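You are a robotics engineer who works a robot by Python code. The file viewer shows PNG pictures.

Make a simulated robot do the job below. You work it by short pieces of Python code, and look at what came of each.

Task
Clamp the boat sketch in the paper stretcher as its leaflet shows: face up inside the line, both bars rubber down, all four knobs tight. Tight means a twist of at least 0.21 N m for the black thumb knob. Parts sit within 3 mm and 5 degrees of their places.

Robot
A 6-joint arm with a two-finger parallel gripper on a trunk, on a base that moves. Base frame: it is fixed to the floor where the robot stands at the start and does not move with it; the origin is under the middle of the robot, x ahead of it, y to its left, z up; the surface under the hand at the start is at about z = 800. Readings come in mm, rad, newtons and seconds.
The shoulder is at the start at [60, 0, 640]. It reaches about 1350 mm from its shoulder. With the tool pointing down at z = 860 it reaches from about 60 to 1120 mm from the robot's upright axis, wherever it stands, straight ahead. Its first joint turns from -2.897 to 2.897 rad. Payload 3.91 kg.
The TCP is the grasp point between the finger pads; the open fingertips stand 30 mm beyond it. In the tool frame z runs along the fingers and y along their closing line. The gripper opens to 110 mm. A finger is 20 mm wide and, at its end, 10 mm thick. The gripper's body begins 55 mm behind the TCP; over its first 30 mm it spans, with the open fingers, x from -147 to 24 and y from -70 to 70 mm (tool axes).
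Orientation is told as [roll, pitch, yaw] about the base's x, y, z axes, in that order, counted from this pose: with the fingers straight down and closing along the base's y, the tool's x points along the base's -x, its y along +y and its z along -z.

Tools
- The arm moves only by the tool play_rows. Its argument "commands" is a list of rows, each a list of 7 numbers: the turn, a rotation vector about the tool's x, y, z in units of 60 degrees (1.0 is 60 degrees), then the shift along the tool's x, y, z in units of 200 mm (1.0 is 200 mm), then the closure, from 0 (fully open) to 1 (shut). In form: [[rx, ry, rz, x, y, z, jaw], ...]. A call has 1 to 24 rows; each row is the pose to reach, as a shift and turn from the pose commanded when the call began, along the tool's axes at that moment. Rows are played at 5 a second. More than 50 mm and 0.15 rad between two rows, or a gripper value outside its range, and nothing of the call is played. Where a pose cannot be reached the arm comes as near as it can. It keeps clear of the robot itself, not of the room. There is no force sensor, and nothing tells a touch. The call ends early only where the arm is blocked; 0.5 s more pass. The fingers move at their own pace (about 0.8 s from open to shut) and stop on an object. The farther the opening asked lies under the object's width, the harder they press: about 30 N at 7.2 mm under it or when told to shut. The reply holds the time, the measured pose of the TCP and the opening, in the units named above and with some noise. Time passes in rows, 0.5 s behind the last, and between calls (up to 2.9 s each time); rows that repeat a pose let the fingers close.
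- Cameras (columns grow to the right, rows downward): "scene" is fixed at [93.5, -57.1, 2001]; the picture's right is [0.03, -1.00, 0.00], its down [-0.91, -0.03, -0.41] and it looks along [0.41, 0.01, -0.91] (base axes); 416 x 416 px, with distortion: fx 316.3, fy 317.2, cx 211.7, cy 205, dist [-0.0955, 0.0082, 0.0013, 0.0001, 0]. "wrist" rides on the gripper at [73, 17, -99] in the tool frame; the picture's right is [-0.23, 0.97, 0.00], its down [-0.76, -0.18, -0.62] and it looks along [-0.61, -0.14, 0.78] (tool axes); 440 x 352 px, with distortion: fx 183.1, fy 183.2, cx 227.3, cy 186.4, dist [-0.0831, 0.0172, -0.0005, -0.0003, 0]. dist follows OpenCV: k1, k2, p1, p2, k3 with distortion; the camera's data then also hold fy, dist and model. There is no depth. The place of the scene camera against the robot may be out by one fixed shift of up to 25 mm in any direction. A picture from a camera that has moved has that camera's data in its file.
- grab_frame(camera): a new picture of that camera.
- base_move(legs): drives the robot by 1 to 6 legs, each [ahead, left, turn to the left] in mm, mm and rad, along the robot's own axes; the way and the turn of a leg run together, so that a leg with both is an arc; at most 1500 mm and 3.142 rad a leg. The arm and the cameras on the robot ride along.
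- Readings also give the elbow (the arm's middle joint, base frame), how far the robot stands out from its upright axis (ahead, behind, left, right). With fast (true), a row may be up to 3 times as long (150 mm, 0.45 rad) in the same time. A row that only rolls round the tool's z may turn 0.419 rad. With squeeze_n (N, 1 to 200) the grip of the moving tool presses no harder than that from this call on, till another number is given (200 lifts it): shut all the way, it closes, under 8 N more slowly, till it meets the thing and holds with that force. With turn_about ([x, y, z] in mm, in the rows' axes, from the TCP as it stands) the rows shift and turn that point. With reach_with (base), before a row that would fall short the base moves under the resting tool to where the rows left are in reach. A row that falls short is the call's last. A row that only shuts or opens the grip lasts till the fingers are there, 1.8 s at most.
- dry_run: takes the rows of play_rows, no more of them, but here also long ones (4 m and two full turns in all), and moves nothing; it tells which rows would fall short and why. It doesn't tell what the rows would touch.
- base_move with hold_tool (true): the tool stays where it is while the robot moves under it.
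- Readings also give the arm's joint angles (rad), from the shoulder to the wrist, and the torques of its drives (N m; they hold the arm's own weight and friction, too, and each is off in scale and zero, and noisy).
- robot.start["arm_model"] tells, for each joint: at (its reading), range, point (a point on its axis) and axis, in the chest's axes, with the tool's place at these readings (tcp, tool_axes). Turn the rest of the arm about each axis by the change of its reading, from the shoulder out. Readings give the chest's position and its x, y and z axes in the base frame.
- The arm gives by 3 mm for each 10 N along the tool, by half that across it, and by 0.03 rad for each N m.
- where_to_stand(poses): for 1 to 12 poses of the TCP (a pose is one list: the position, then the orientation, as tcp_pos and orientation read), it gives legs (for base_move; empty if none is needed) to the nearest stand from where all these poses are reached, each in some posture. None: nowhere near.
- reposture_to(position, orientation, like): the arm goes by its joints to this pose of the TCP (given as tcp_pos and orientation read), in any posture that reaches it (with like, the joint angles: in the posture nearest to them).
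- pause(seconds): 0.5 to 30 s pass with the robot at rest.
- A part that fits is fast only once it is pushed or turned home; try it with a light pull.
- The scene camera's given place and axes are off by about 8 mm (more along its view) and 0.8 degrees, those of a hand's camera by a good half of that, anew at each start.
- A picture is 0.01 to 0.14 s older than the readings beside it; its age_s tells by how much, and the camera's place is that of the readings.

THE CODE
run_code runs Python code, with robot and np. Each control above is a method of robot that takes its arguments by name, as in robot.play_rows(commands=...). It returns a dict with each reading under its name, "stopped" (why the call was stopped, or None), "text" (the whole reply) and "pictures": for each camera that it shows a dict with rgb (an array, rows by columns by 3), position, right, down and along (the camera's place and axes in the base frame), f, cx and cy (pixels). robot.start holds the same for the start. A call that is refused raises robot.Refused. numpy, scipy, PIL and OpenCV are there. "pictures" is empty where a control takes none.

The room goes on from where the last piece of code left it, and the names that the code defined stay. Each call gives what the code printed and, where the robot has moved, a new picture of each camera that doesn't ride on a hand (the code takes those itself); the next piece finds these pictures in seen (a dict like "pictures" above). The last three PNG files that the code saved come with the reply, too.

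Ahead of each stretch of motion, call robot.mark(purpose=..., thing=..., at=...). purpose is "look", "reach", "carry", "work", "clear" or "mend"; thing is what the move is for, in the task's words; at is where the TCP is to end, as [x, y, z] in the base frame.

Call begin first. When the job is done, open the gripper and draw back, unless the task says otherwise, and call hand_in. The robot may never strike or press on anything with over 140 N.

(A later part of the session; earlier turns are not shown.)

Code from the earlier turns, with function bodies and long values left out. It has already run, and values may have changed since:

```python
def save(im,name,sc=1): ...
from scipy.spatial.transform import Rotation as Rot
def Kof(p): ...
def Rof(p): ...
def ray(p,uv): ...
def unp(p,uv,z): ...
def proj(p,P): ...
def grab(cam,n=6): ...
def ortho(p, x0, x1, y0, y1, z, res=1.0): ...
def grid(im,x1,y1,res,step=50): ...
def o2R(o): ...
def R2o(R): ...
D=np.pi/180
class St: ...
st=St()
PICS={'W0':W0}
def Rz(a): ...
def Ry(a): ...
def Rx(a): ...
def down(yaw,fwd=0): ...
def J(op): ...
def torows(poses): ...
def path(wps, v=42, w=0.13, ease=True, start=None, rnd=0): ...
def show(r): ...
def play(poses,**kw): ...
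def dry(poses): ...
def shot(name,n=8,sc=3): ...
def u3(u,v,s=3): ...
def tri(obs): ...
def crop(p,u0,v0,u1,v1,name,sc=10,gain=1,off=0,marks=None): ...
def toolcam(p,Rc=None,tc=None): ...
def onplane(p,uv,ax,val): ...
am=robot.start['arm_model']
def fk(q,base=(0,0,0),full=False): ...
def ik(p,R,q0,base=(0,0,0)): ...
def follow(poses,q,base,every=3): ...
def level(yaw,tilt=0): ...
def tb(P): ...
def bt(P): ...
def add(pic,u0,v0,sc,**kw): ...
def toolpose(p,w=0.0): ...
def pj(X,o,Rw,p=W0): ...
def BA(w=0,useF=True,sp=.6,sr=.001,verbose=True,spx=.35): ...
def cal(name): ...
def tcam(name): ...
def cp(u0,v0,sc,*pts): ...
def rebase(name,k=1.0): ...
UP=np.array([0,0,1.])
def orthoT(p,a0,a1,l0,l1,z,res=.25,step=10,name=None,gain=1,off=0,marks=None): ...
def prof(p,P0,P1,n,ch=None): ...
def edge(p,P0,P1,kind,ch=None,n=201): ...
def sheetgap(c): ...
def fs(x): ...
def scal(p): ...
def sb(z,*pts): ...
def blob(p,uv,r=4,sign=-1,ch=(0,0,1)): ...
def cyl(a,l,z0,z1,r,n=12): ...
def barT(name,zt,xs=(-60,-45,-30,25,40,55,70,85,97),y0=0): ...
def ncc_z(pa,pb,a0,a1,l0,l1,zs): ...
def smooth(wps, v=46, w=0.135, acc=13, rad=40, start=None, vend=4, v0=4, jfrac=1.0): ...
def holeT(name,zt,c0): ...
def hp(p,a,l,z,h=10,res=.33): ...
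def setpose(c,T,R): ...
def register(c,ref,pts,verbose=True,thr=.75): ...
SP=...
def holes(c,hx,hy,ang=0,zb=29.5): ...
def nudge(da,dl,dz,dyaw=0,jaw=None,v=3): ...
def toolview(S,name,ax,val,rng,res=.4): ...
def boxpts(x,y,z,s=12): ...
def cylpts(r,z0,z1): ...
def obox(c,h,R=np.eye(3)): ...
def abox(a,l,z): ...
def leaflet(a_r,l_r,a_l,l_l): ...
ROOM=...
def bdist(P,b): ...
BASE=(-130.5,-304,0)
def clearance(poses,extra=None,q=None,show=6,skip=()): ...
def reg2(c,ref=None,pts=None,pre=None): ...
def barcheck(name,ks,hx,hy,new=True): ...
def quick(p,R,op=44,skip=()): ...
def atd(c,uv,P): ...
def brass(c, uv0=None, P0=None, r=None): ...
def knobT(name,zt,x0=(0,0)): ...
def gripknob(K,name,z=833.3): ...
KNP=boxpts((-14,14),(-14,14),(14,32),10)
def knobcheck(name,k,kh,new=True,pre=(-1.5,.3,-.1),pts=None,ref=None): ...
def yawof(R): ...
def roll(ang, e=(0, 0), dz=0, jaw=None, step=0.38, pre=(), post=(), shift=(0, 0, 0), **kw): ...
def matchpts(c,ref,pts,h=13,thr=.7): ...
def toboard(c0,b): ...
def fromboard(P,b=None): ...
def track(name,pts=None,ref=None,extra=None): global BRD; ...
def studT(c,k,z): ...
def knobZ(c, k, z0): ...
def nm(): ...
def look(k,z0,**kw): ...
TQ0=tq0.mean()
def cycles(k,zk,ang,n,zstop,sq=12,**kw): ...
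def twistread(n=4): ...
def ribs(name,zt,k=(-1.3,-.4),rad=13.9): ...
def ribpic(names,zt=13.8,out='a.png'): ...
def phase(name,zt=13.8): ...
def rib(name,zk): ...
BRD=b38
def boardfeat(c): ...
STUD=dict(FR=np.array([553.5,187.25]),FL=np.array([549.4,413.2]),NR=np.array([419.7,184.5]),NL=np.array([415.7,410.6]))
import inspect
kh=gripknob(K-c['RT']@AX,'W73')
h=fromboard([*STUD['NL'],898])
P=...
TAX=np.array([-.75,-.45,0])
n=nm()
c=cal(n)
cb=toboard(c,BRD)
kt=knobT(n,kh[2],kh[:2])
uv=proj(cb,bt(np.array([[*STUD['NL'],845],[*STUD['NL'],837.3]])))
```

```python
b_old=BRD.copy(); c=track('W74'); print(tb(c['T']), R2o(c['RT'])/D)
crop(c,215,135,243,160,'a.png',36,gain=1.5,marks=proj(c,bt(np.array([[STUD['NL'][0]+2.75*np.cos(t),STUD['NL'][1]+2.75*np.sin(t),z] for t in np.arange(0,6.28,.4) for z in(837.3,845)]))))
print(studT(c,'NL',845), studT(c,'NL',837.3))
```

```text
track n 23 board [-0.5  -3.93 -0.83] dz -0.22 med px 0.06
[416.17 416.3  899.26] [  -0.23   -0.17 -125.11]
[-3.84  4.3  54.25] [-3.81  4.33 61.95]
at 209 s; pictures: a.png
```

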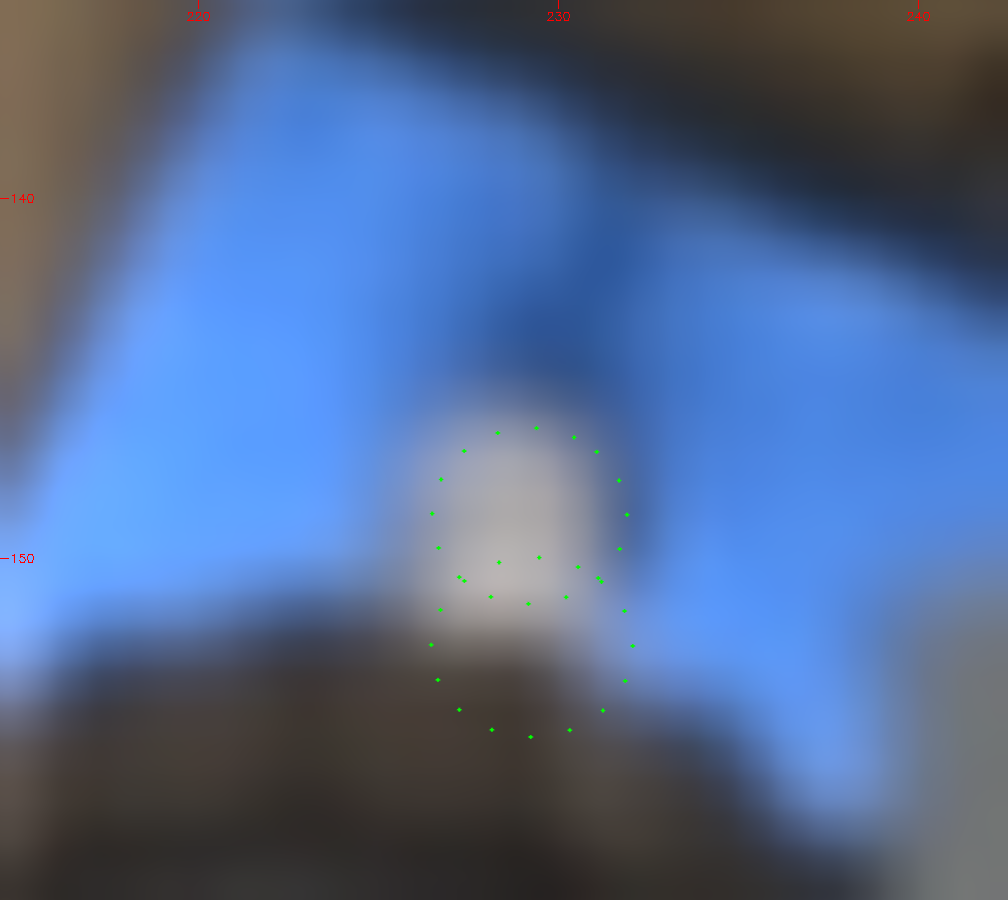

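```python
im=c['rgb'].astype(float)
np.set_printoptions(linewidth=200)
print(np.arange(222,236))
for v in range(142,154): print(v, im[v,222:236,0].round(0).astype(int))
print(proj(c,bt(np.array([[*STUD['NL'],837.3],[*STUD['NL'],845]]))))
print(knobZ(c,'NR',855.5), tb(brass(c,P0=bt([*STUD['NR'],855.5]),r=UP)[0]))
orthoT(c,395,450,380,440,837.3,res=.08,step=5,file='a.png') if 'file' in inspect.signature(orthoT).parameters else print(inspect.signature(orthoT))
```

```text
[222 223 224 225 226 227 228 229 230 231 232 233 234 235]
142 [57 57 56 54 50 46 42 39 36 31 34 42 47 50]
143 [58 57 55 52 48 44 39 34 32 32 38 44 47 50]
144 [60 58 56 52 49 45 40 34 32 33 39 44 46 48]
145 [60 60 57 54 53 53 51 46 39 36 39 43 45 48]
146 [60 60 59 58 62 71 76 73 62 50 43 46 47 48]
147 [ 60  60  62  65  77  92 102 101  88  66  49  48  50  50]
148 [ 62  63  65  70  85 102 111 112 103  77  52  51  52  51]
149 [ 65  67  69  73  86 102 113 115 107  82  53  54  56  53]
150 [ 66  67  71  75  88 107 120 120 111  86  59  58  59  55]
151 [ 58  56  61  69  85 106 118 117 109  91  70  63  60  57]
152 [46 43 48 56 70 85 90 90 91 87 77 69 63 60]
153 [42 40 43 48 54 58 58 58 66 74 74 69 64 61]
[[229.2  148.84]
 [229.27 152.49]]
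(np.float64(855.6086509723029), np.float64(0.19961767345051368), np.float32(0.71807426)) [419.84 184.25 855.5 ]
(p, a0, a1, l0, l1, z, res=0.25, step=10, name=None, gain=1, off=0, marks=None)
at 209 s; pictures: none, as the robot has not moved
```

```python
s_=tb(unp(c,[228.6,148.7],837.3)); print(s_, STUD['NL']); STUD['NL']=np.array(s_).ravel()[:2].copy()
def kerr(c,k,kh):
    B=tb(c['T']+c['RT']@np.array([kh[0],kh[1],kh[2]+18])); return STUD[k]-B[:2],B[2]
def toreal(e): # board-frame shift -> table-frame shift
    return (Rz(BRD[2]*D)@np.array([e[0],e[1],0.]))[:2]
kh=np.array([-.9,-.4,14.5]); e,zb=kerr(c,'NL',kh); print(e,zb)
e=toreal(e); p1=st.p+bt([e[0],e[1],0])-UP*(zb-847.3)
play(path([(st.p+bt([e[0],e[1],-10]),st.R,1.0,9),(p1,st.R,1.0,6)]))
n=nm(); shot(n,sc=0); c=track(n); kt=knobT(n,kh[2],kh[:2]); print(n,kt, kerr(c,'NL',kt[0]), R2o(c['RT'])/D)
crop(c,185,125,265,195,'a.png',12,gain=1.5)
```

```text
[[415.57 411.21 837.3 ]] [415.7 410.6]
[ 0.5  -4.86] 866.764321220789
t 210.3 tcp [294.9, 501.5, 879.7] o [-0.003, -0.001, -2.195] open 28.0 stop None | err [-1.85  0.23  1.16] [0.05 0.17 0.24] 
   q [-1.141, 0.518, 0.0, 1.215, 0.003, 1.405, -2.944] tq [1.44, -52.55, -1.26, -19.61, 0.05, 0.33, -0.25]
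track n 19 board [-0.31 -5.13 -0.96] dz -0.26 med px 0.07
W75 (array([-0.9, -0.4, 14.5]), np.float32(0.96944493)) (array([-0.43,  0.82]), np.float64(846.2607363239842)) [  -0.2    -0.12 -124.72]
at 210 s; pictures: scene, a.png
```

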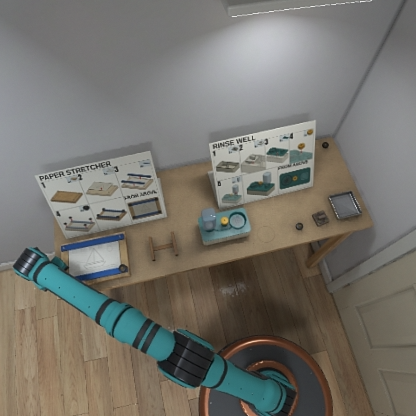

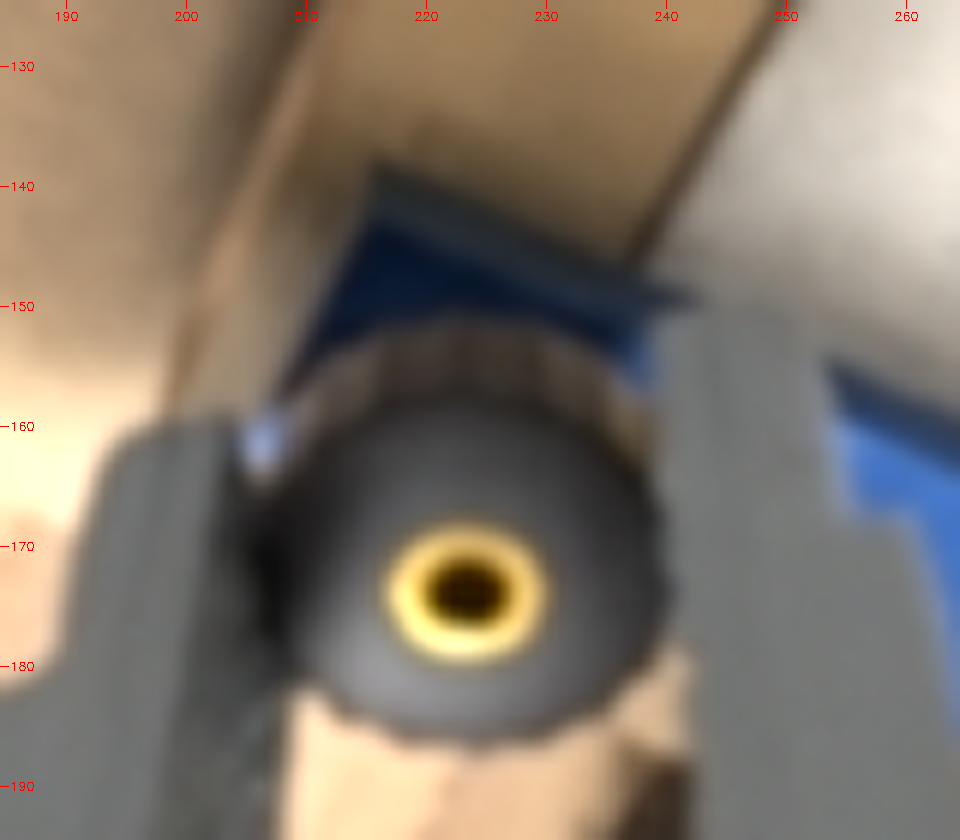

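```python
e,zb=kerr(c,'NL',kh); e=toreal(e)
p1=st.p+bt([e[0],e[1],-.5]); p2=p1-UP*(zb-.5-840.4)
play([(p1,st.R,1.0),(p1*.67+p2*.33,st.R,1.0),(p1*.33+p2*.67,st.R,1.0),(p2,st.R,1.0)])
n=nm(); shot(n,sc=0); c=track(n); kt=knobT(n,kh[2],kh[:2]); print(n,kt, kerr(c,'NL',kt[0]), R2o(c['RT'])/D, knobZ(c,'NL',859.6), tb(c['T']))
crop(c,185,125,265,195,'a.png',12,gain=1.5)
```

```text
t 211.3 tcp [295.9, 504.6, 875.1] o [-0.001, -0.001, -2.195] open 28.0 stop None | err [-0.24  2.64  2.43] [-0.01  0.08  0.24] 
   q [-1.143, 0.52, 0.0, 1.218, 0.002, 1.398, -2.944] tq [1.83, -51.08, -1.38, -17.49, -0.11, 1.3, -0.25]
track n 18 board [-0.88 -5.57 -1.07] dz -0.12 med px 0.05
W76 (array([-0.7, -0.4, 14.5]), np.float32(0.9715094)) (array([-0.33, -0.55]), np.float64(841.922745948823)) [  -0.12   -0.01 -124.65] (np.float64(859.2283786068466), np.float64(0.3049764370005254), np.float32(0.97334564)) [416.74 411.86 874.42]
at 211 s; pictures: scene, a.png
```

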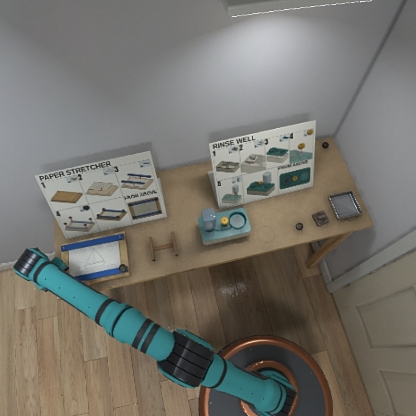

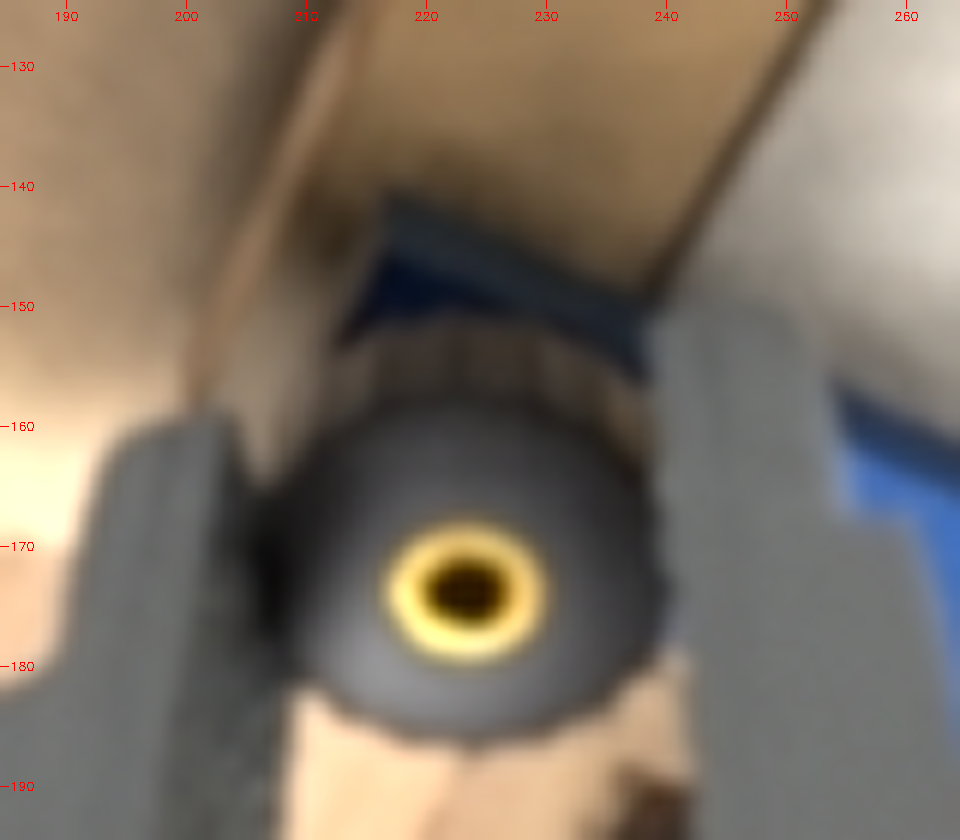

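```python
robot.mark(purpose='work',thing='second knob',at=[float(x) for x in st.p])
roll(335,dz=1.0,step=.3)
c,zk=look('NL',858.6)
n='W%d'%max(int(k[1:]) for k in PICS if k[0]=='W' and k[1:].isdigit()); print(n, knobT(n,14.5), kerr(c,'NL',knobT(n,14.5)[0]))
save(PICS[n]['rgb'],'a.png',2)
```

```text
t 216.0 tcp [295.6, 504.0, 873.1] o [0.001, 0.006, -1.759] open 27.8 stop None | err [-0.54  2.04  1.43] [ 0.33 -0.12  0.22] 
   q [-1.143, 0.52, 0.0, 1.223, -0.002, 1.389, 2.904] tq [2.67, -47.0, -1.02, -17.66, 0.16, 0.3, -0.2]
track n 13 board [-0.81 -5.14 -1.18] dz 0.62 med px 0.06
    W77 tool [416.61 412.46 873.22] axis in tool [-1.7 -0.5] knob top 857.95 (miss 0.02, 0.83)
W77 (array([-1. , -0.4, 14.5]), np.float32(0.8272292)) (array([-0.44, -0.63]), np.float64(840.7143499292672))
at 216 s; pictures: scene, a.png
```

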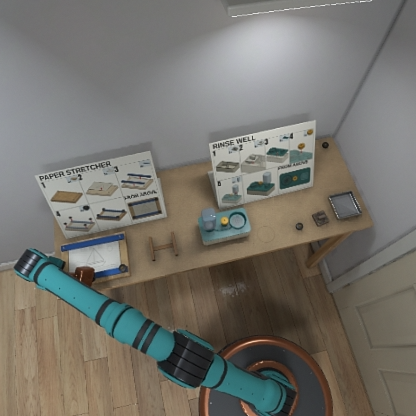

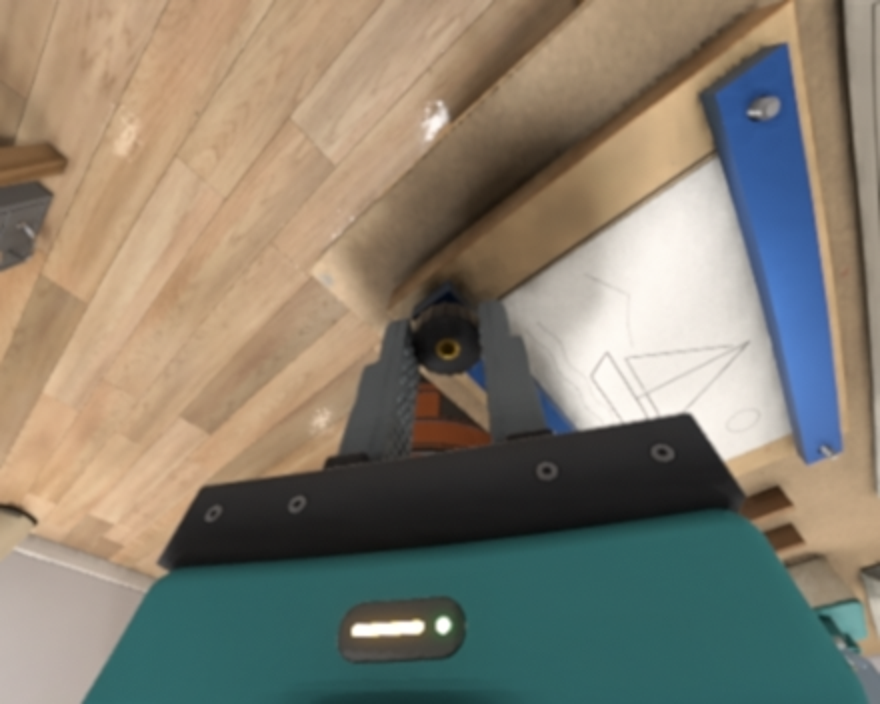

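```python
roll(-335,jaw=J(38),pre=[J(38)],step=.415,dz=2.5)
c,zk=look('NL',zk)
def last(): return 'W%d'%max(int(k[1:]) for k in PICS if k[0]=='W' and k[1:].isdigit())
crop(PICS[last()],185,125,265,195,'a.png',12,gain=1.5)
```

```text
t 220.4 tcp [295.2, 502.6, 869.1] o [0.0, 0.005, -2.198] open 37.8 stop None | err [-0.94  0.64 -0.07] [ 0.23 -0.17  0.06] 
   q [-1.143, 0.518, 0.0, 1.234, -0.002, 1.381, -2.939] tq [-0.2, -53.02, -0.81, -21.25, 0.08, 0.1, -0.29]
track n 17 board [-0.3  -5.07 -1.08] dz 0.02 med px 0.05
    W78 tool [416.49 410.64 868.71] axis in tool [-0.43 -1.06] knob top 857.99 (miss 0.28, 0.98)
at 220 s; pictures: scene, a.png
```

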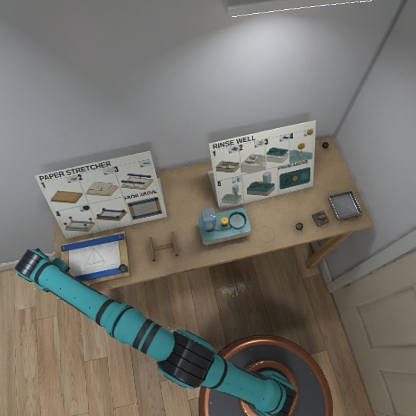

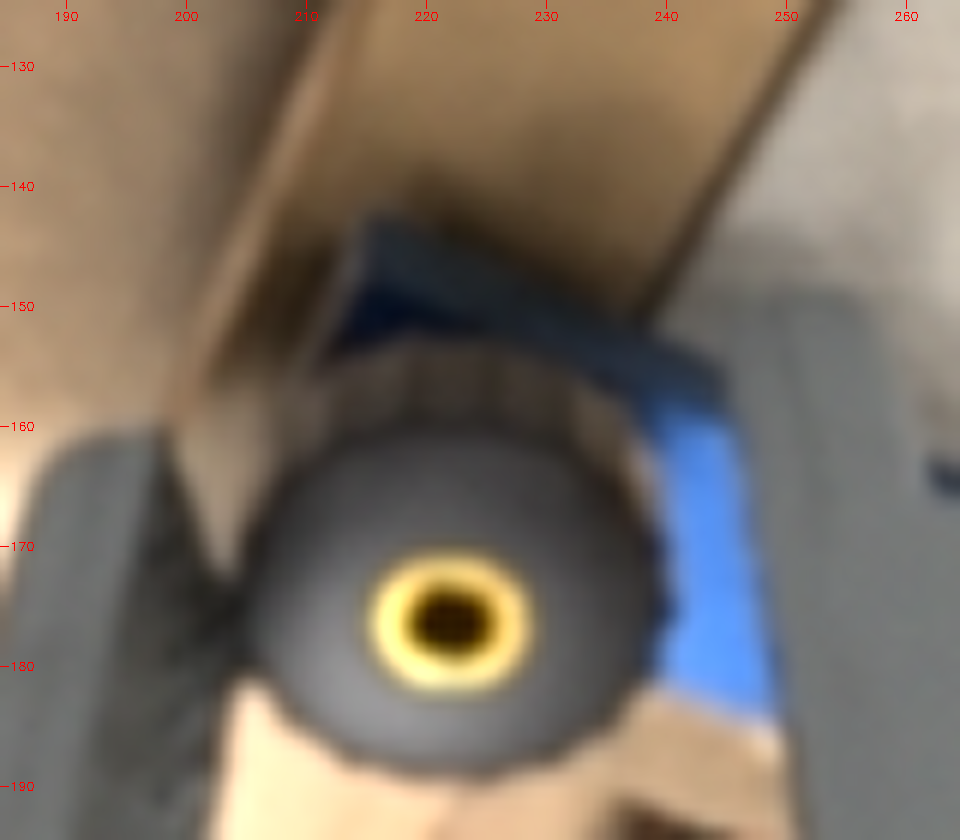

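```python
robot.mark(purpose='work',thing='second knob',at=[float(x) for x in st.p])
c,zk,why=cycles('NL',zk,335,3,855.7); print(zk,why)
save(PICS[last()]['rgb'],'a.png',2)
```

```text
t 224.9 tcp [294.8, 502.9, 868.6] o [-0.003, 0.003, -1.763] open 28.2 stop None | err [-1.34  0.94 -0.57] [ 0.2   0.14 -0.01] 
   q [-1.143, 0.518, 0.0, 1.234, 0.002, 1.382, 2.908] tq [2.42, -55.9, -0.99, -23.08, -0.56, 0.48, -0.29]
track n 12 board [-0.58 -7.12 -0.83] dz -0.35 med px 0.07
    W79 tool [416.92 412.99 868.5 ] axis in tool [-2.26 -0.43] knob top 856.99 (miss 0.17, 0.88)
    twist -0.06  drop 1.00
t 228.9 tcp [296.1, 503.5, 869.7] o [0.001, -0.001, -2.194] open 38.2 stop None | err [-0.04  1.54  0.53] [-0.08 -0.01  0.29] 
   q [-1.145, 0.52, 0.0, 1.229, -0.003, 1.388, -2.943] tq [-0.24, -52.69, -1.27, -21.02, -0.03, -0.1, -0.23]
track n 17 board [-1.58 -5.94 -0.76] dz -0.30 med px 0.05
    W80 tool [417.46 412.87 868.57] axis in tool [-2.52  0.03] knob top 857.19 (miss 0.13, 0.98)
t 233.4 tcp [294.9, 502.2, 868.9] o [0.003, 0.002, -1.758] open 28.5 stop None | err [-1.24  0.24 -0.27] [ 0.08 -0.19  0.27] 
   q [-1.145, 0.517, 0.0, 1.236, -0.003, 1.379, 2.904] tq [0.43, -55.49, -1.64, -22.52, -0.24, 0.02, -0.31]
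track n 12 board [-0.29 -6.76 -0.9 ] dz -0.50 med px 0.09
    W81 tool [416.57 412.56 868.35] axis in tool [-1.73 -0.4 ] knob top 856.18 (miss 0.17, 0.87)
    twist -0.08  drop 1.01
t 237.4 tcp [294.9, 502.0, 869.4] o [0.002, 0.0, -2.195] open 38.2 stop None | err [-1.24  0.04  0.23] [-0.07 -0.09  0.24] 
   q [-1.145, 0.518, 0.0, 1.232, -0.002, 1.384, -2.941] tq [0.95, -52.05, -1.74, -20.79, 0.12, -0.08, -0.21]
track n 16 board [-1.25 -6.54 -0.73] dz -0.17 med px 0.10
    W82 tool [416.92 411.94 868.96] axis in tool [-1.54 -0.32] knob top 856.25 (miss 0.56, 0.98)
t 241.9 tcp [294.9, 502.5, 869.0] o [0.0, 0.002, -1.759] open 28.6 stop None | err [-1.24  0.54 -0.17] [ 0.11 -0.02  0.22] 
   q [-1.145, 0.518, 0.0, 1.234, -0.002, 1.382, 2.904] tq [0.22, -53.19, -1.69, -20.52, 0.1, 0.2, -0.22]
track n 13 board [-0.13 -5.67 -0.84] dz -0.87 med px 0.11
    W83 tool [416.69 412.31 867.92] axis in tool [-1.51 -0.57] knob top 855.38 (miss 0.10, 0.83)
    twist 0.01  drop 0.87
t 245.9 tcp [294.5, 501.7, 870.2] o [-0.006, -0.004, -2.194] open 37.6 stop None | err [-1.64 -0.26  1.03] [0.02 0.41 0.29] 
   q [-1.143, 0.52, 0.0, 1.229, 0.003, 1.389, -2.944] tq [0.22, -51.96, -0.33, -21.01, 0.0, 0.05, -0.22]
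track n 16 board [-1.37 -5.83 -0.7 ] dz -0.83 med px 0.07
    W84 tool [417.12 412.02 868.85] axis in tool [-1.65 -0.29] knob top 855.41 (miss 0.28, 0.98)
855.4121488240312 open
at 246 s; pictures: scene, a.png
```

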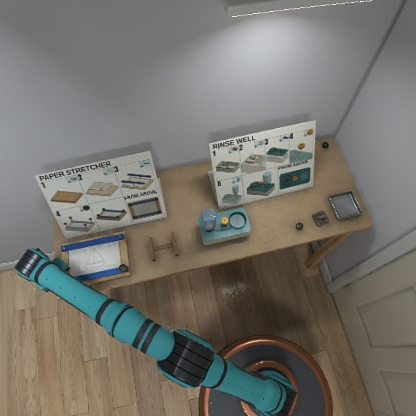

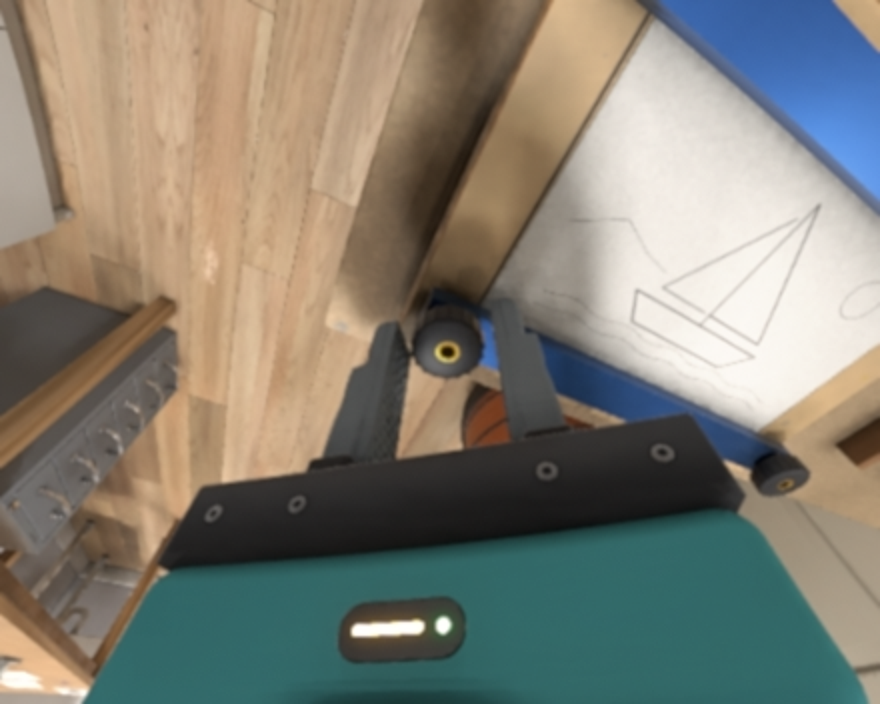

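```python
robot.mark(purpose='work',thing='second knob',at=[float(x) for x in st.p])
def status(k,zk,zt=13.8,**kw):
    c,z=look(k,zk,**kw); n=last(); r=st.last
    lag=Rot.from_matrix(o2R(r['orientation'])@st.R.T).as_rotvec()[2]/D
    print('    twist %.2f lag %.2f phase %.1f yaw %.0f'%(r['joint torques'][6]-TQ0,lag,phase(n,zt),yawof(st.R))); return c,z
roll(230,jaw=1.0,pre=[1.0],step=.35,squeeze_n=200)
c,zk=status('NL',855)
save(PICS[last()]['rgb'],'a.png',2)
```

```text
t 249.7 tcp [294.6, 501.7, 870.1] o [0.001, 0.0, 0.08] open 27.9 stop None | err [-1.54 -0.26  0.93] [0.06 0.   0.58] 
   q [-1.143, 0.518, 0.0, 1.232, 0.0, 1.384, 1.063] tq [3.03, -54.78, -0.35, -20.45, -0.31, -0.05, 0.1]
track n 5 board [ 0.1  -7.37 -0.76] dz 0.05 med px 0.03
    W85 tool [414.39 413.27 869.83] axis in tool [-1.53 -1.88] knob top 855.29 (miss 1.25, 0.84)
    twist 0.33 lag 0.58 phase -5.1 yaw 4
at 250 s; pictures: scene, a.png
```

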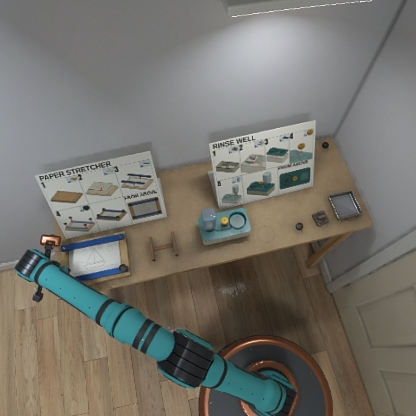

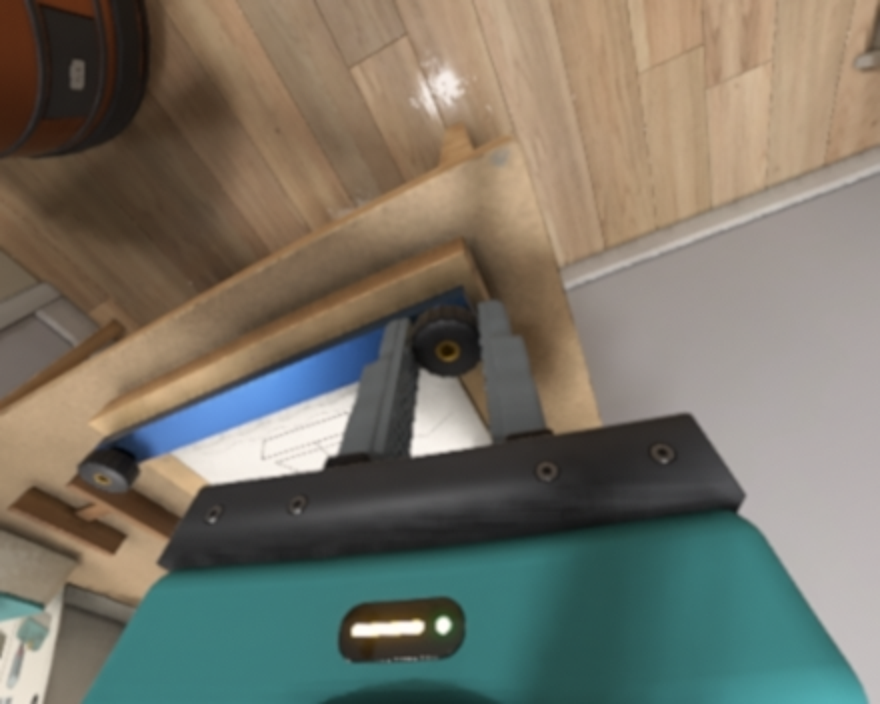

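```python
roll(30,jaw=1.0,step=.25)
c,zk=status('NL',855)
ribpic(['W85',last()])
```

```text
t 250.8 tcp [294.5, 501.7, 870.1] o [0.002, 0.001, -0.436] open 28.0 stop None | err [-1.64 -0.26  0.93] [0.13 0.   1.02] 
   q [-1.143, 0.518, 0.0, 1.232, 0.0, 1.384, 1.581] tq [0.24, -56.35, -0.51, -22.88, -0.25, 0.34, 0.18]
track n 1 board [-0.09 -5.84 -0.81] dz 0.02 med px 0.00
    W86 tool [415.18 412.94 869.2 ] axis in tool [-1.41 -1.13] knob top 855.09 (miss 0.56, 0.93)
    twist 0.41 lag 1.02 phase -4.6 yaw -26
W85 N 18 phase(18) -5.1 deg
W86 N 18 phase(18) -4.6 deg
at 251 s; pictures: scene, a.png
```

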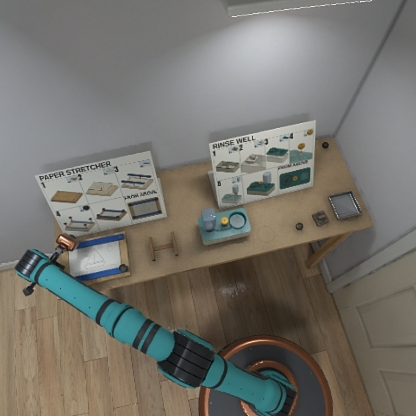

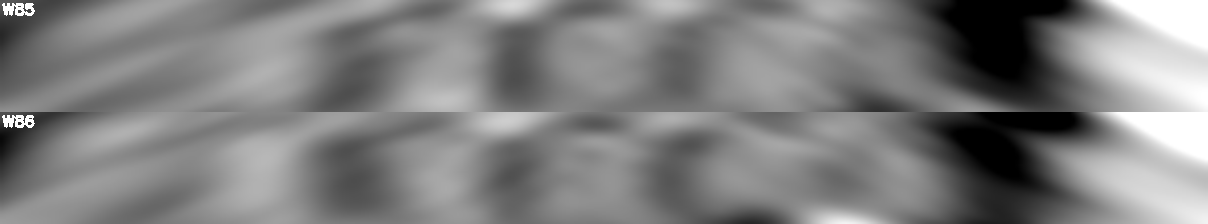

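```python
print(BRD)
BRD=np.array([-1.0,-5.8,-0.75])
h=fromboard([*STUD['NR'],884],np.array([-0.6,-4.2,-0.75])); print(tb(h))
p0=st.p.copy()
robot.mark(purpose='clear',thing='second knob',at=[float(x) for x in p0+UP*25])
P=[(p0,st.R,J(42))]+smooth([(p0+UP*26,down(-20),J(44)),(h+UP*12,down(104),J(44)),(h,down(110),J(44))],start=(p0,st.R,J(42)),w=.145,rad=22)
print(len(P)); clearance(P)
for p_,R_,j_ in P: print(np.round(tb(p_),1), round(float(yawof(R_)),1))
```

```text
[-0.09 -5.84 -0.81]
[417.59 181.16 884.  ]
21
clear [(('brown', 'ps0'), 82, 0), (('fing', 'ps0'), 152, 0), (('body', 'ps0'), 162, 0), (('brown', 'ps1'), 177, 4), (('neck', 'ps0'), 204, 0), (('wrist', 'ps0'), 225, 0)] unreach [] q7 -0.98..1.59 q end [-0.94  0.25  0.    1.62  0.    1.28 -0.98]
[418.1 406.  869.2] -26.0
[418.1 406.  877.1] -24.2
[418.1 404.3 890.9] -20.1
[418.1 394.5 895.2] -13.7
[418.  379.9 895.3] -5.6
[418.  365.3 895.3] 2.4
[418.  350.7 895.4] 10.5
[417.9 336.1 895.4] 18.5
[417.9 321.5 895.5] 26.6
[417.9 307.  895.5] 34.6
[417.8 292.4 895.6] 42.7
[417.8 277.8 895.6] 50.7
[417.8 263.2 895.7] 58.8
[417.7 248.6 895.8] 66.8
[417.7 234.  895.8] 74.9
[417.7 219.4 895.9] 82.9
[417.6 204.8 895.9] 91.0
[417.6 190.2 896. ] 99.0
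[417.6 181.9 893.3] 105.0
[417.6 181.2 886.8] 108.6
[417.6 181.2 884. ] 110.0
at 251 s; pictures: none, as the robot has not moved
```

```python
play(P[:1]); robot.mark(purpose='reach',thing='first knob',at=[float(x) for x in h-UP*15]); play(P[1:])
c,zk=look('NR',855.5); save(PICS[last()]['rgb'],'a.png',2)
kt=knobT(last(),c['T'][2]-855.5); print(kt)
```

```text
t 251.6 tcp [295.9, 501.4, 870.2] o [0.0, 0.002, -0.454] open 42.1 stop None | err [-0.24 -0.56  1.03] [ 0.05  0.1  -0.01] 
   q [-1.143, 0.518, 0.0, 1.23, 0.0, 1.388, 1.599] tq [0.39, -52.92, -1.24, -21.88, 0.05, -0.09, -0.29]
t 255.9 tcp [354.9, 284.4, 884.0] o [0.004, -0.002, 1.919] open 44.1 stop None | err [-0.09 -0.54  0.  ] [ 0.03  0.25 -0.05] 
   q [-0.942, 0.241, 0.0, 1.62, 0.003, 1.279, -0.976] tq [0.09, -37.65, -0.78, -20.84, 0.44, -0.23, -0.24]
track n 5 board [-0.18 -1.49 -0.65] dz -0.25 med px 0.05
    W87 tool [418.88 182.06 884.82] axis in tool [-2.26 -1.24] knob top 857.05 (miss 0.10, 0.88)
(array([-3.2 , -1.6 , 29.32]), np.float32(0.8815542))
at 256 s; pictures: scene, a.png
```

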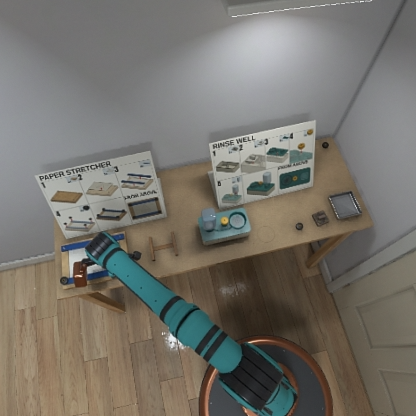

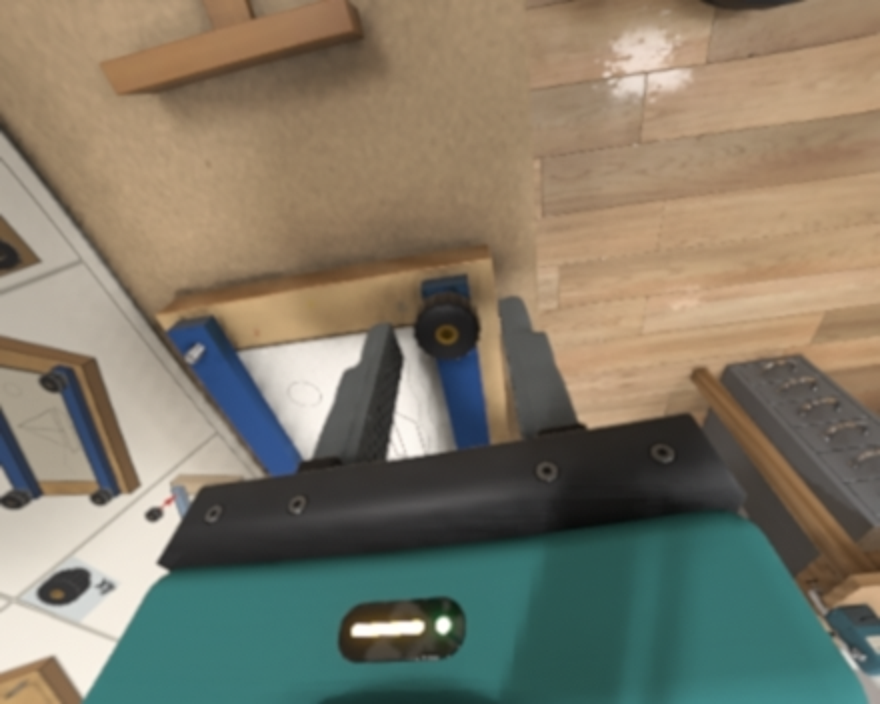

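```python
def centre(kt,dz,jaw=None,f=1.0):
    e=np.array([kt[0]-TAX[0],kt[1]-TAX[1],0])*f; d=st.R@e; j=st.jaw if jaw is None else jaw
    return play(path([(st.p+d*.9-UP*dz*.5,st.R,j,7),(st.p+d-UP*dz,st.R,j,5)]))
centre(kt[0],15.3,J(38),f=.9)
n=nm(); shot(n,n=4,sc=0); c=cal(n); kt=knobT(n,c['T'][2]-855.4); print(n,tb(c['T']),kt,phase(n))
crop(c,185,125,265,195,'a.png',12,gain=1.5)
```

```text
t 257.1 tcp [356.7, 288.0, 869.4] o [0.0, 0.0, 1.92] open 37.9 stop None | err [1.49 0.64 0.7 ] [0.   0.   0.01] 
   q [-0.946, 0.25, 0.0, 1.635, -0.002, 1.253, -0.972] tq [-0.12, -39.25, -0.96, -20.18, 0.28, -0.13, -0.3]
W88 [418.66 184.14 868.79] (array([-0.4 ,  0.2 , 13.39]), np.float32(0.8912704)) 3.348827636800496
at 257 s; pictures: scene, a.png
```

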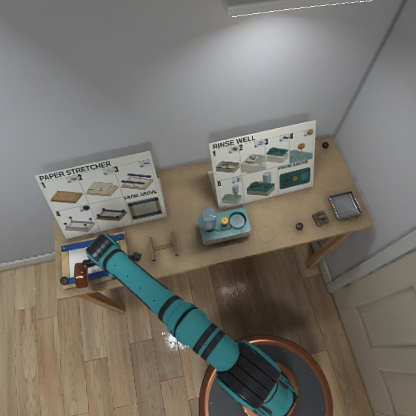

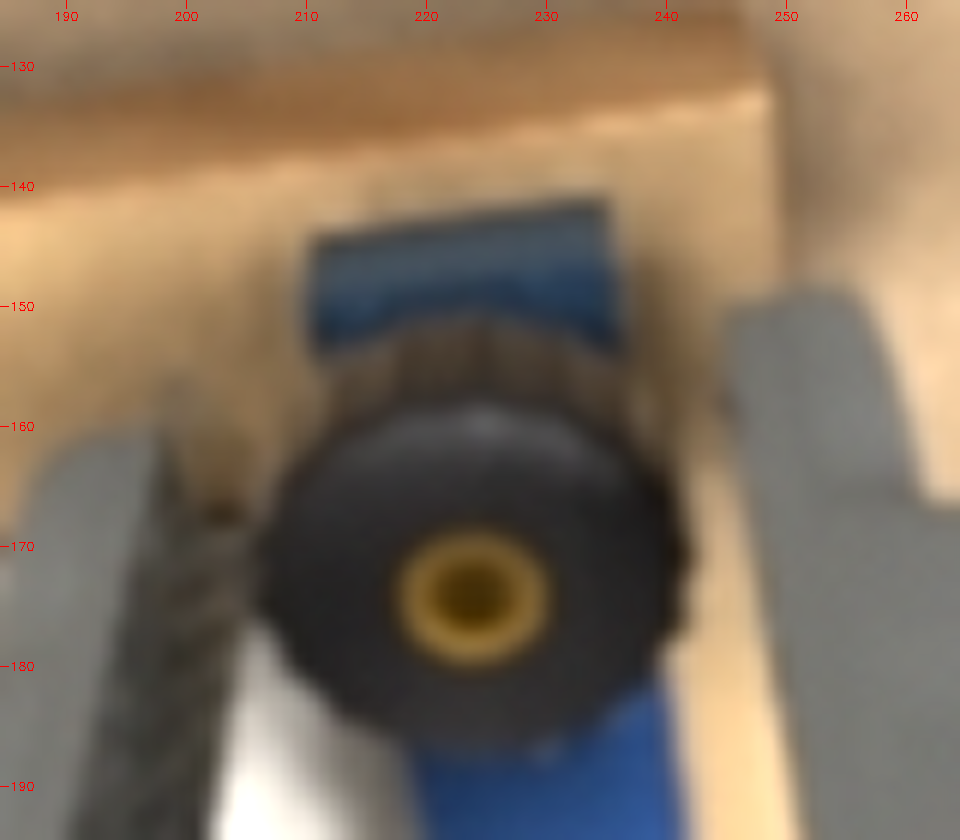

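```python
def stat2(zt=13.6):
    n=nm(); shot(n,n=4,sc=0); r=st.last
    lag=Rot.from_matrix(o2R(r['orientation'])@st.R.T).as_rotvec()[2]/D
    print('   ',n,'twist %.2f lag %.2f phase %.1f yaw %.0f'%(r['joint torques'][6]-TQ0,lag,phase(n,zt),yawof(st.R)),knobT(n,zt)[0]); return n
robot.mark(purpose='work',thing='first knob',at=[float(x) for x in st.p])
roll(70,jaw=1.0,pre=[1.0],step=.3,squeeze_n=200)
n=stat2(); ribpic(['W88',n],out='b.png'); save(PICS[n]['rgb'],'a.png',2)
```

```text
t 259.1 tcp [355.8, 287.6, 868.7] o [0.002, 0.0, 0.706] open 28.4 stop None | err [0.59 0.24 0.  ] [0.09 0.07 0.45] 
   q [-0.944, 0.25, 0.0, 1.637, 0.0, 1.253, 0.241] tq [-0.63, -39.24, -1.13, -20.96, 0.52, 0.09, -0.26]
    W89 twist -0.03 lag 0.45 phase 2.9 yaw 40 [-1.  -0.6 13.6]
W88 N 18 phase(18) 3.3 deg
W89 N 18 phase(18) 2.9 deg
at 259 s; pictures: scene, b.png, a.png
```

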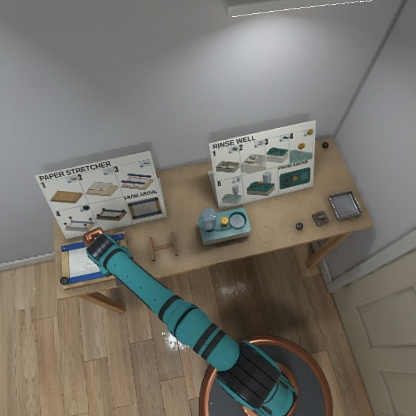

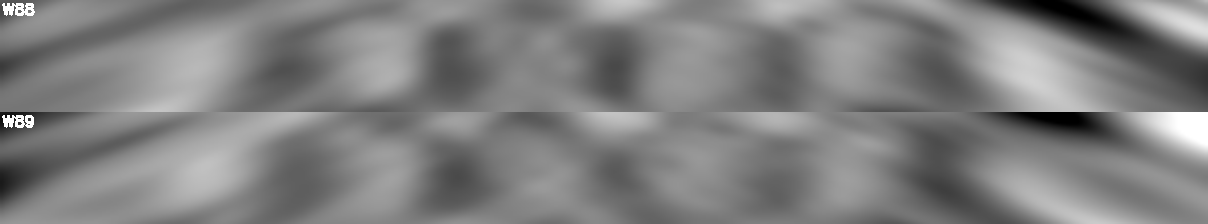

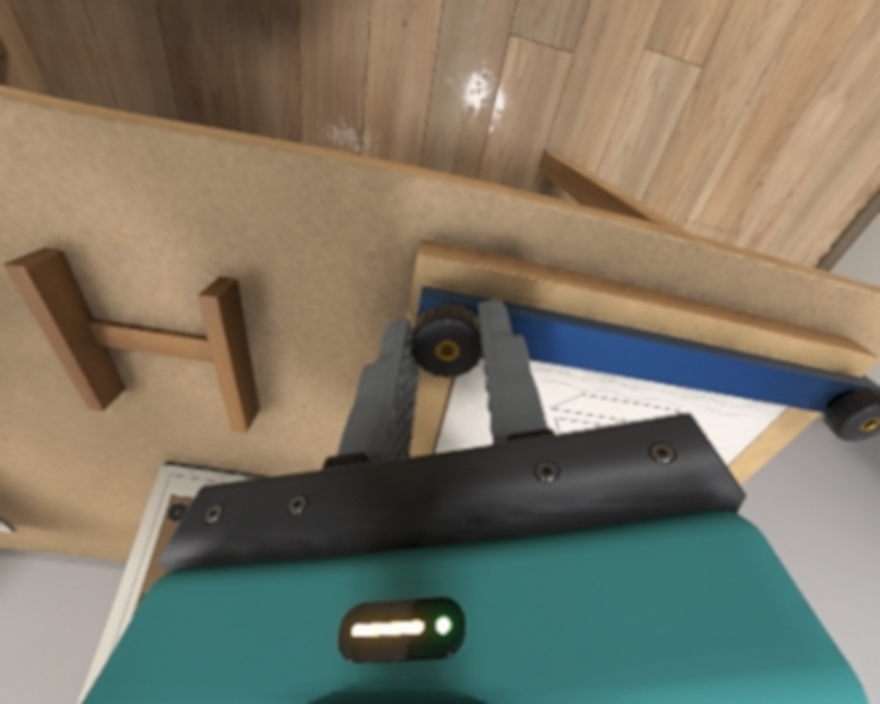

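```python
roll(70,jaw=1.0,step=.3)
n=stat2(); save(PICS[n]['rgb'],'a.png',2)
```

```text
t 260.7 tcp [354.8, 288.0, 868.8] o [0.004, -0.002, -0.517] open 28.4 stop None | err [-0.41  0.64  0.1 ] [ 0.14 -0.21  0.38] 
   q [-0.946, 0.248, 0.0, 1.639, -0.002, 1.25, 1.466] tq [-1.98, -38.8, -1.46, -22.09, 0.62, -1.16, -0.1]
    W90 twist 0.13 lag 0.38 phase 0.9 yaw -30 [-1.2 -0.6 13.6]
at 261 s; pictures: scene, a.png
```

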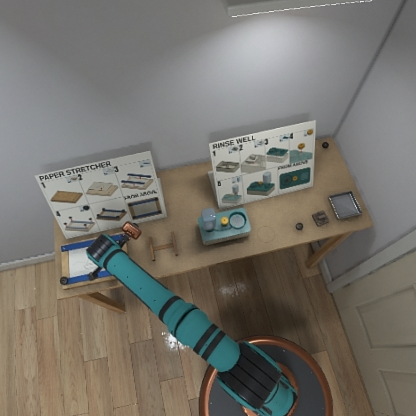

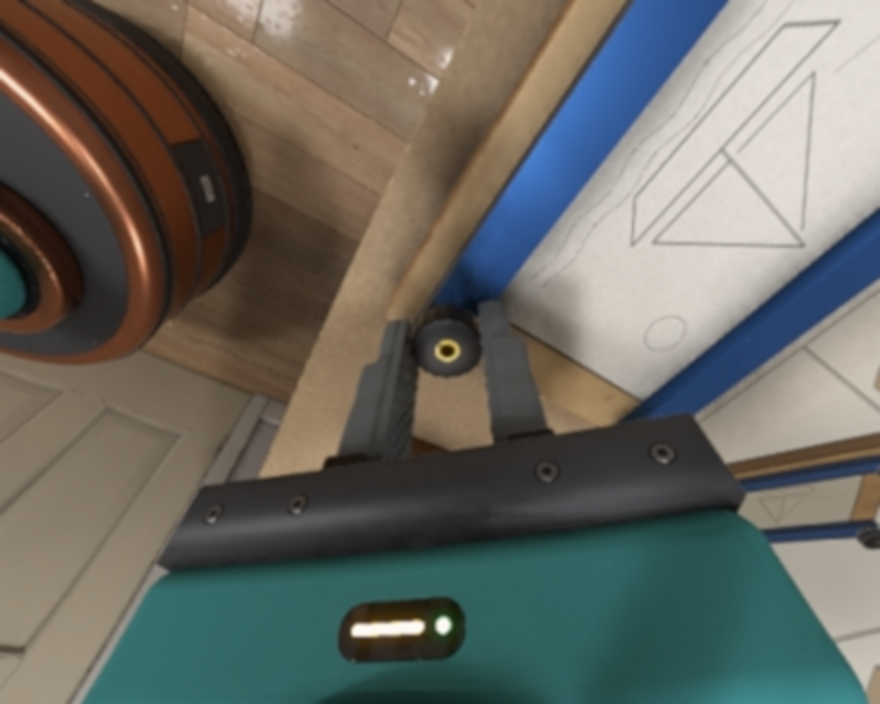

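```python
roll(50,jaw=1.0,step=.28)
n=stat2(); ribpic(['W89','W90',n],out='b.png'); save(PICS[n]['rgb'],'a.png',2)
```

```text
t 262.3 tcp [354.5, 286.6, 867.7] o [0.0, -0.003, -1.387] open 27.8 stop None | err [-0.71 -0.76 -1.  ] [-0.17 -0.03  0.53] 
   q [-0.948, 0.25, 0.0, 1.637, -0.003, 1.255, 2.339] tq [1.76, -37.94, -1.01, -22.01, -0.23, -0.67, 0.01]
    W91 twist 0.24 lag 0.53 phase 4.2 yaw -80 [-2.  -0.6 13.6]
W89 N 18 phase(18) 2.9 deg
W90 N 16 phase(18) 1.1 deg
W91 N 19 phase(18) 3.6 deg
at 262 s; pictures: scene, b.png, a.png
```

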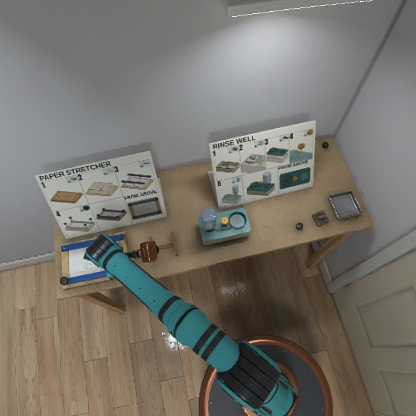

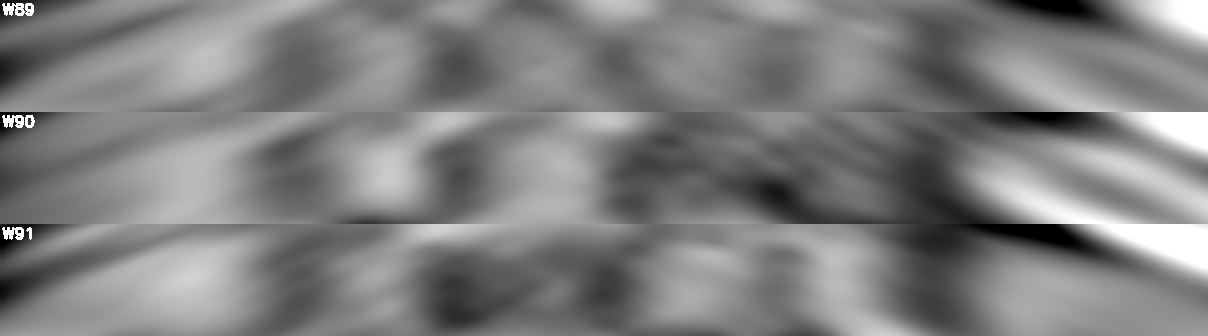

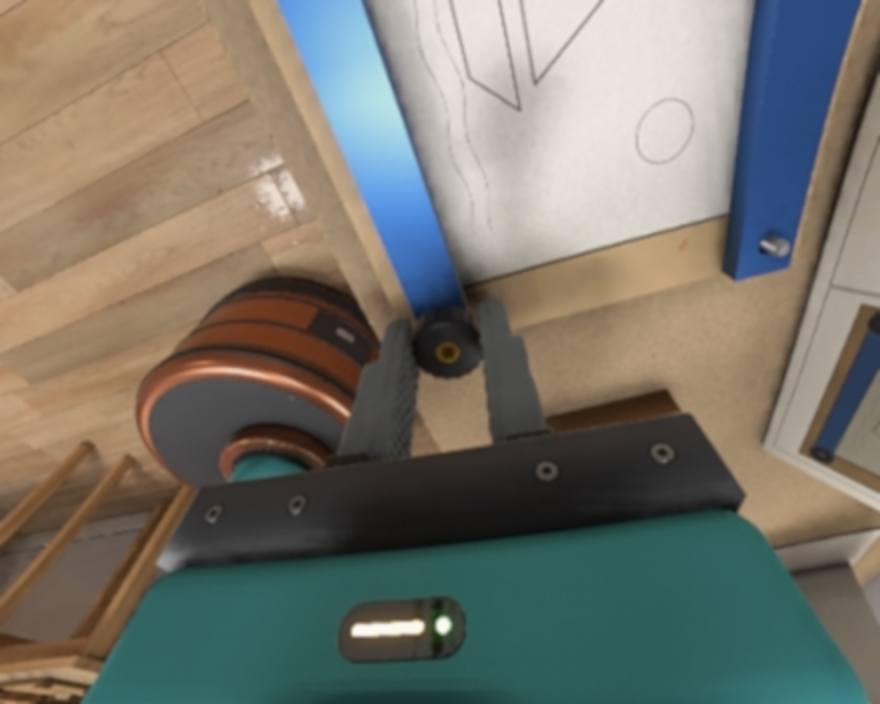

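```python
roll(33,jaw=1.0,step=.25)
n=stat2(); ribpic(['W89','W91',n],out='b.png'); save(PICS[n]['rgb'],'a.png',2)
r=robot.grab_frame(camera='wrist'); print({k:v for k,v in r.items() if k!='pictures'})
```

```text
t 263.6 tcp [354.6, 286.7, 867.7] o [-0.001, -0.002, -1.962] open 27.8 stop None | err [-0.61 -0.66 -1.  ] [-0.08  0.1   0.59] 
   q [-0.946, 0.25, 0.0, 1.637, 0.002, 1.253, 2.909] tq [3.0, -39.28, -1.18, -21.37, -0.19, -0.67, -0.03]
    W92 twist 0.20 lag 0.59 phase 6.1 yaw -113 [-2.2 -0.6 13.6]
W89 N 18 phase(18) 2.9 deg
W91 N 19 phase(18) 3.6 deg
W92 N 18 phase(18) 6.1 deg
{'stopped': None, 'text': 'taken', 'taken': ''}
at 264 s; pictures: scene, b.png, a.png
```

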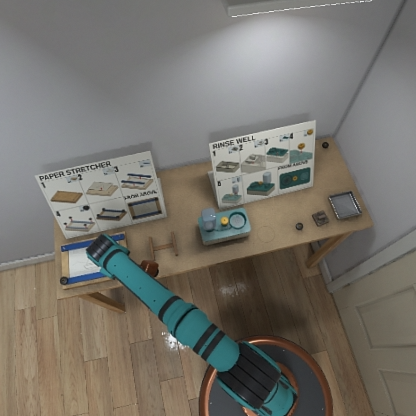

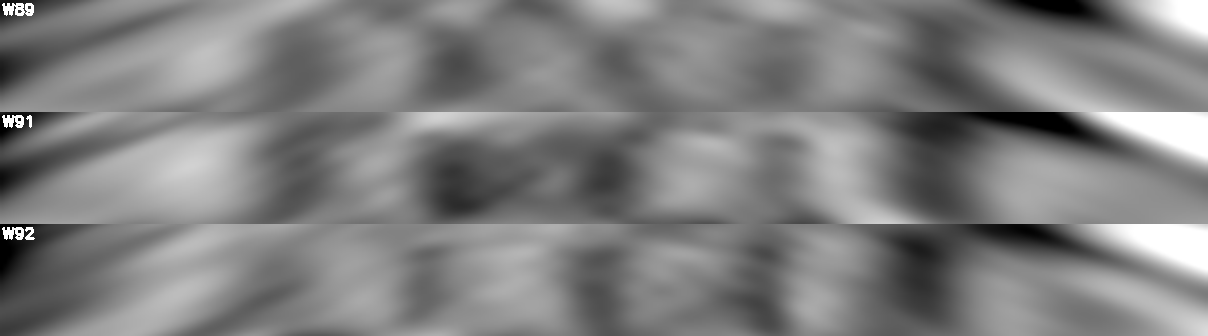

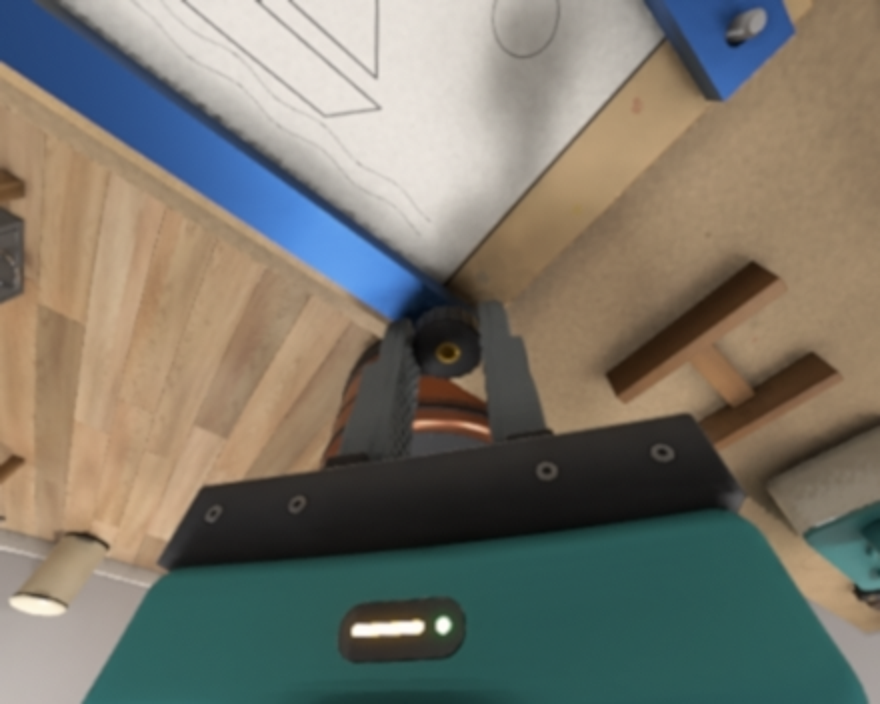

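```python
roll(-313,jaw=J(38),pre=[J(38)],step=.415)
c,zk=look('NR',855); n=last(); print(knobT(n,c['T'][2]-zk),phase(n)); save(PICS[n]['rgb'],'a.png',2)
```

```text
t 267.6 tcp [354.3, 286.4, 869.3] o [-0.003, 0.002, -2.787] open 37.8 stop None | err [-0.91 -0.96  0.6 ] [ 0.2  -0.05  0.32] 
   q [-0.946, 0.248, 0.0, 1.639, 0.002, 1.248, -2.548] tq [-0.48, -37.7, -0.87, -20.76, 0.15, 0.17, -0.24]
track n 22 board [-2.22 -2.66 -1.12] dz -0.27 med px 0.08
    W93 tool [422.37 184.97 868.74] axis in tool [-2.75  0.22] knob top 855.15 (miss 0.82, 0.93)
(array([-2.6 , -0.6 , 13.59]), np.float32(0.929593)) -6.73076894685181
at 268 s; pictures: scene, a.png
```

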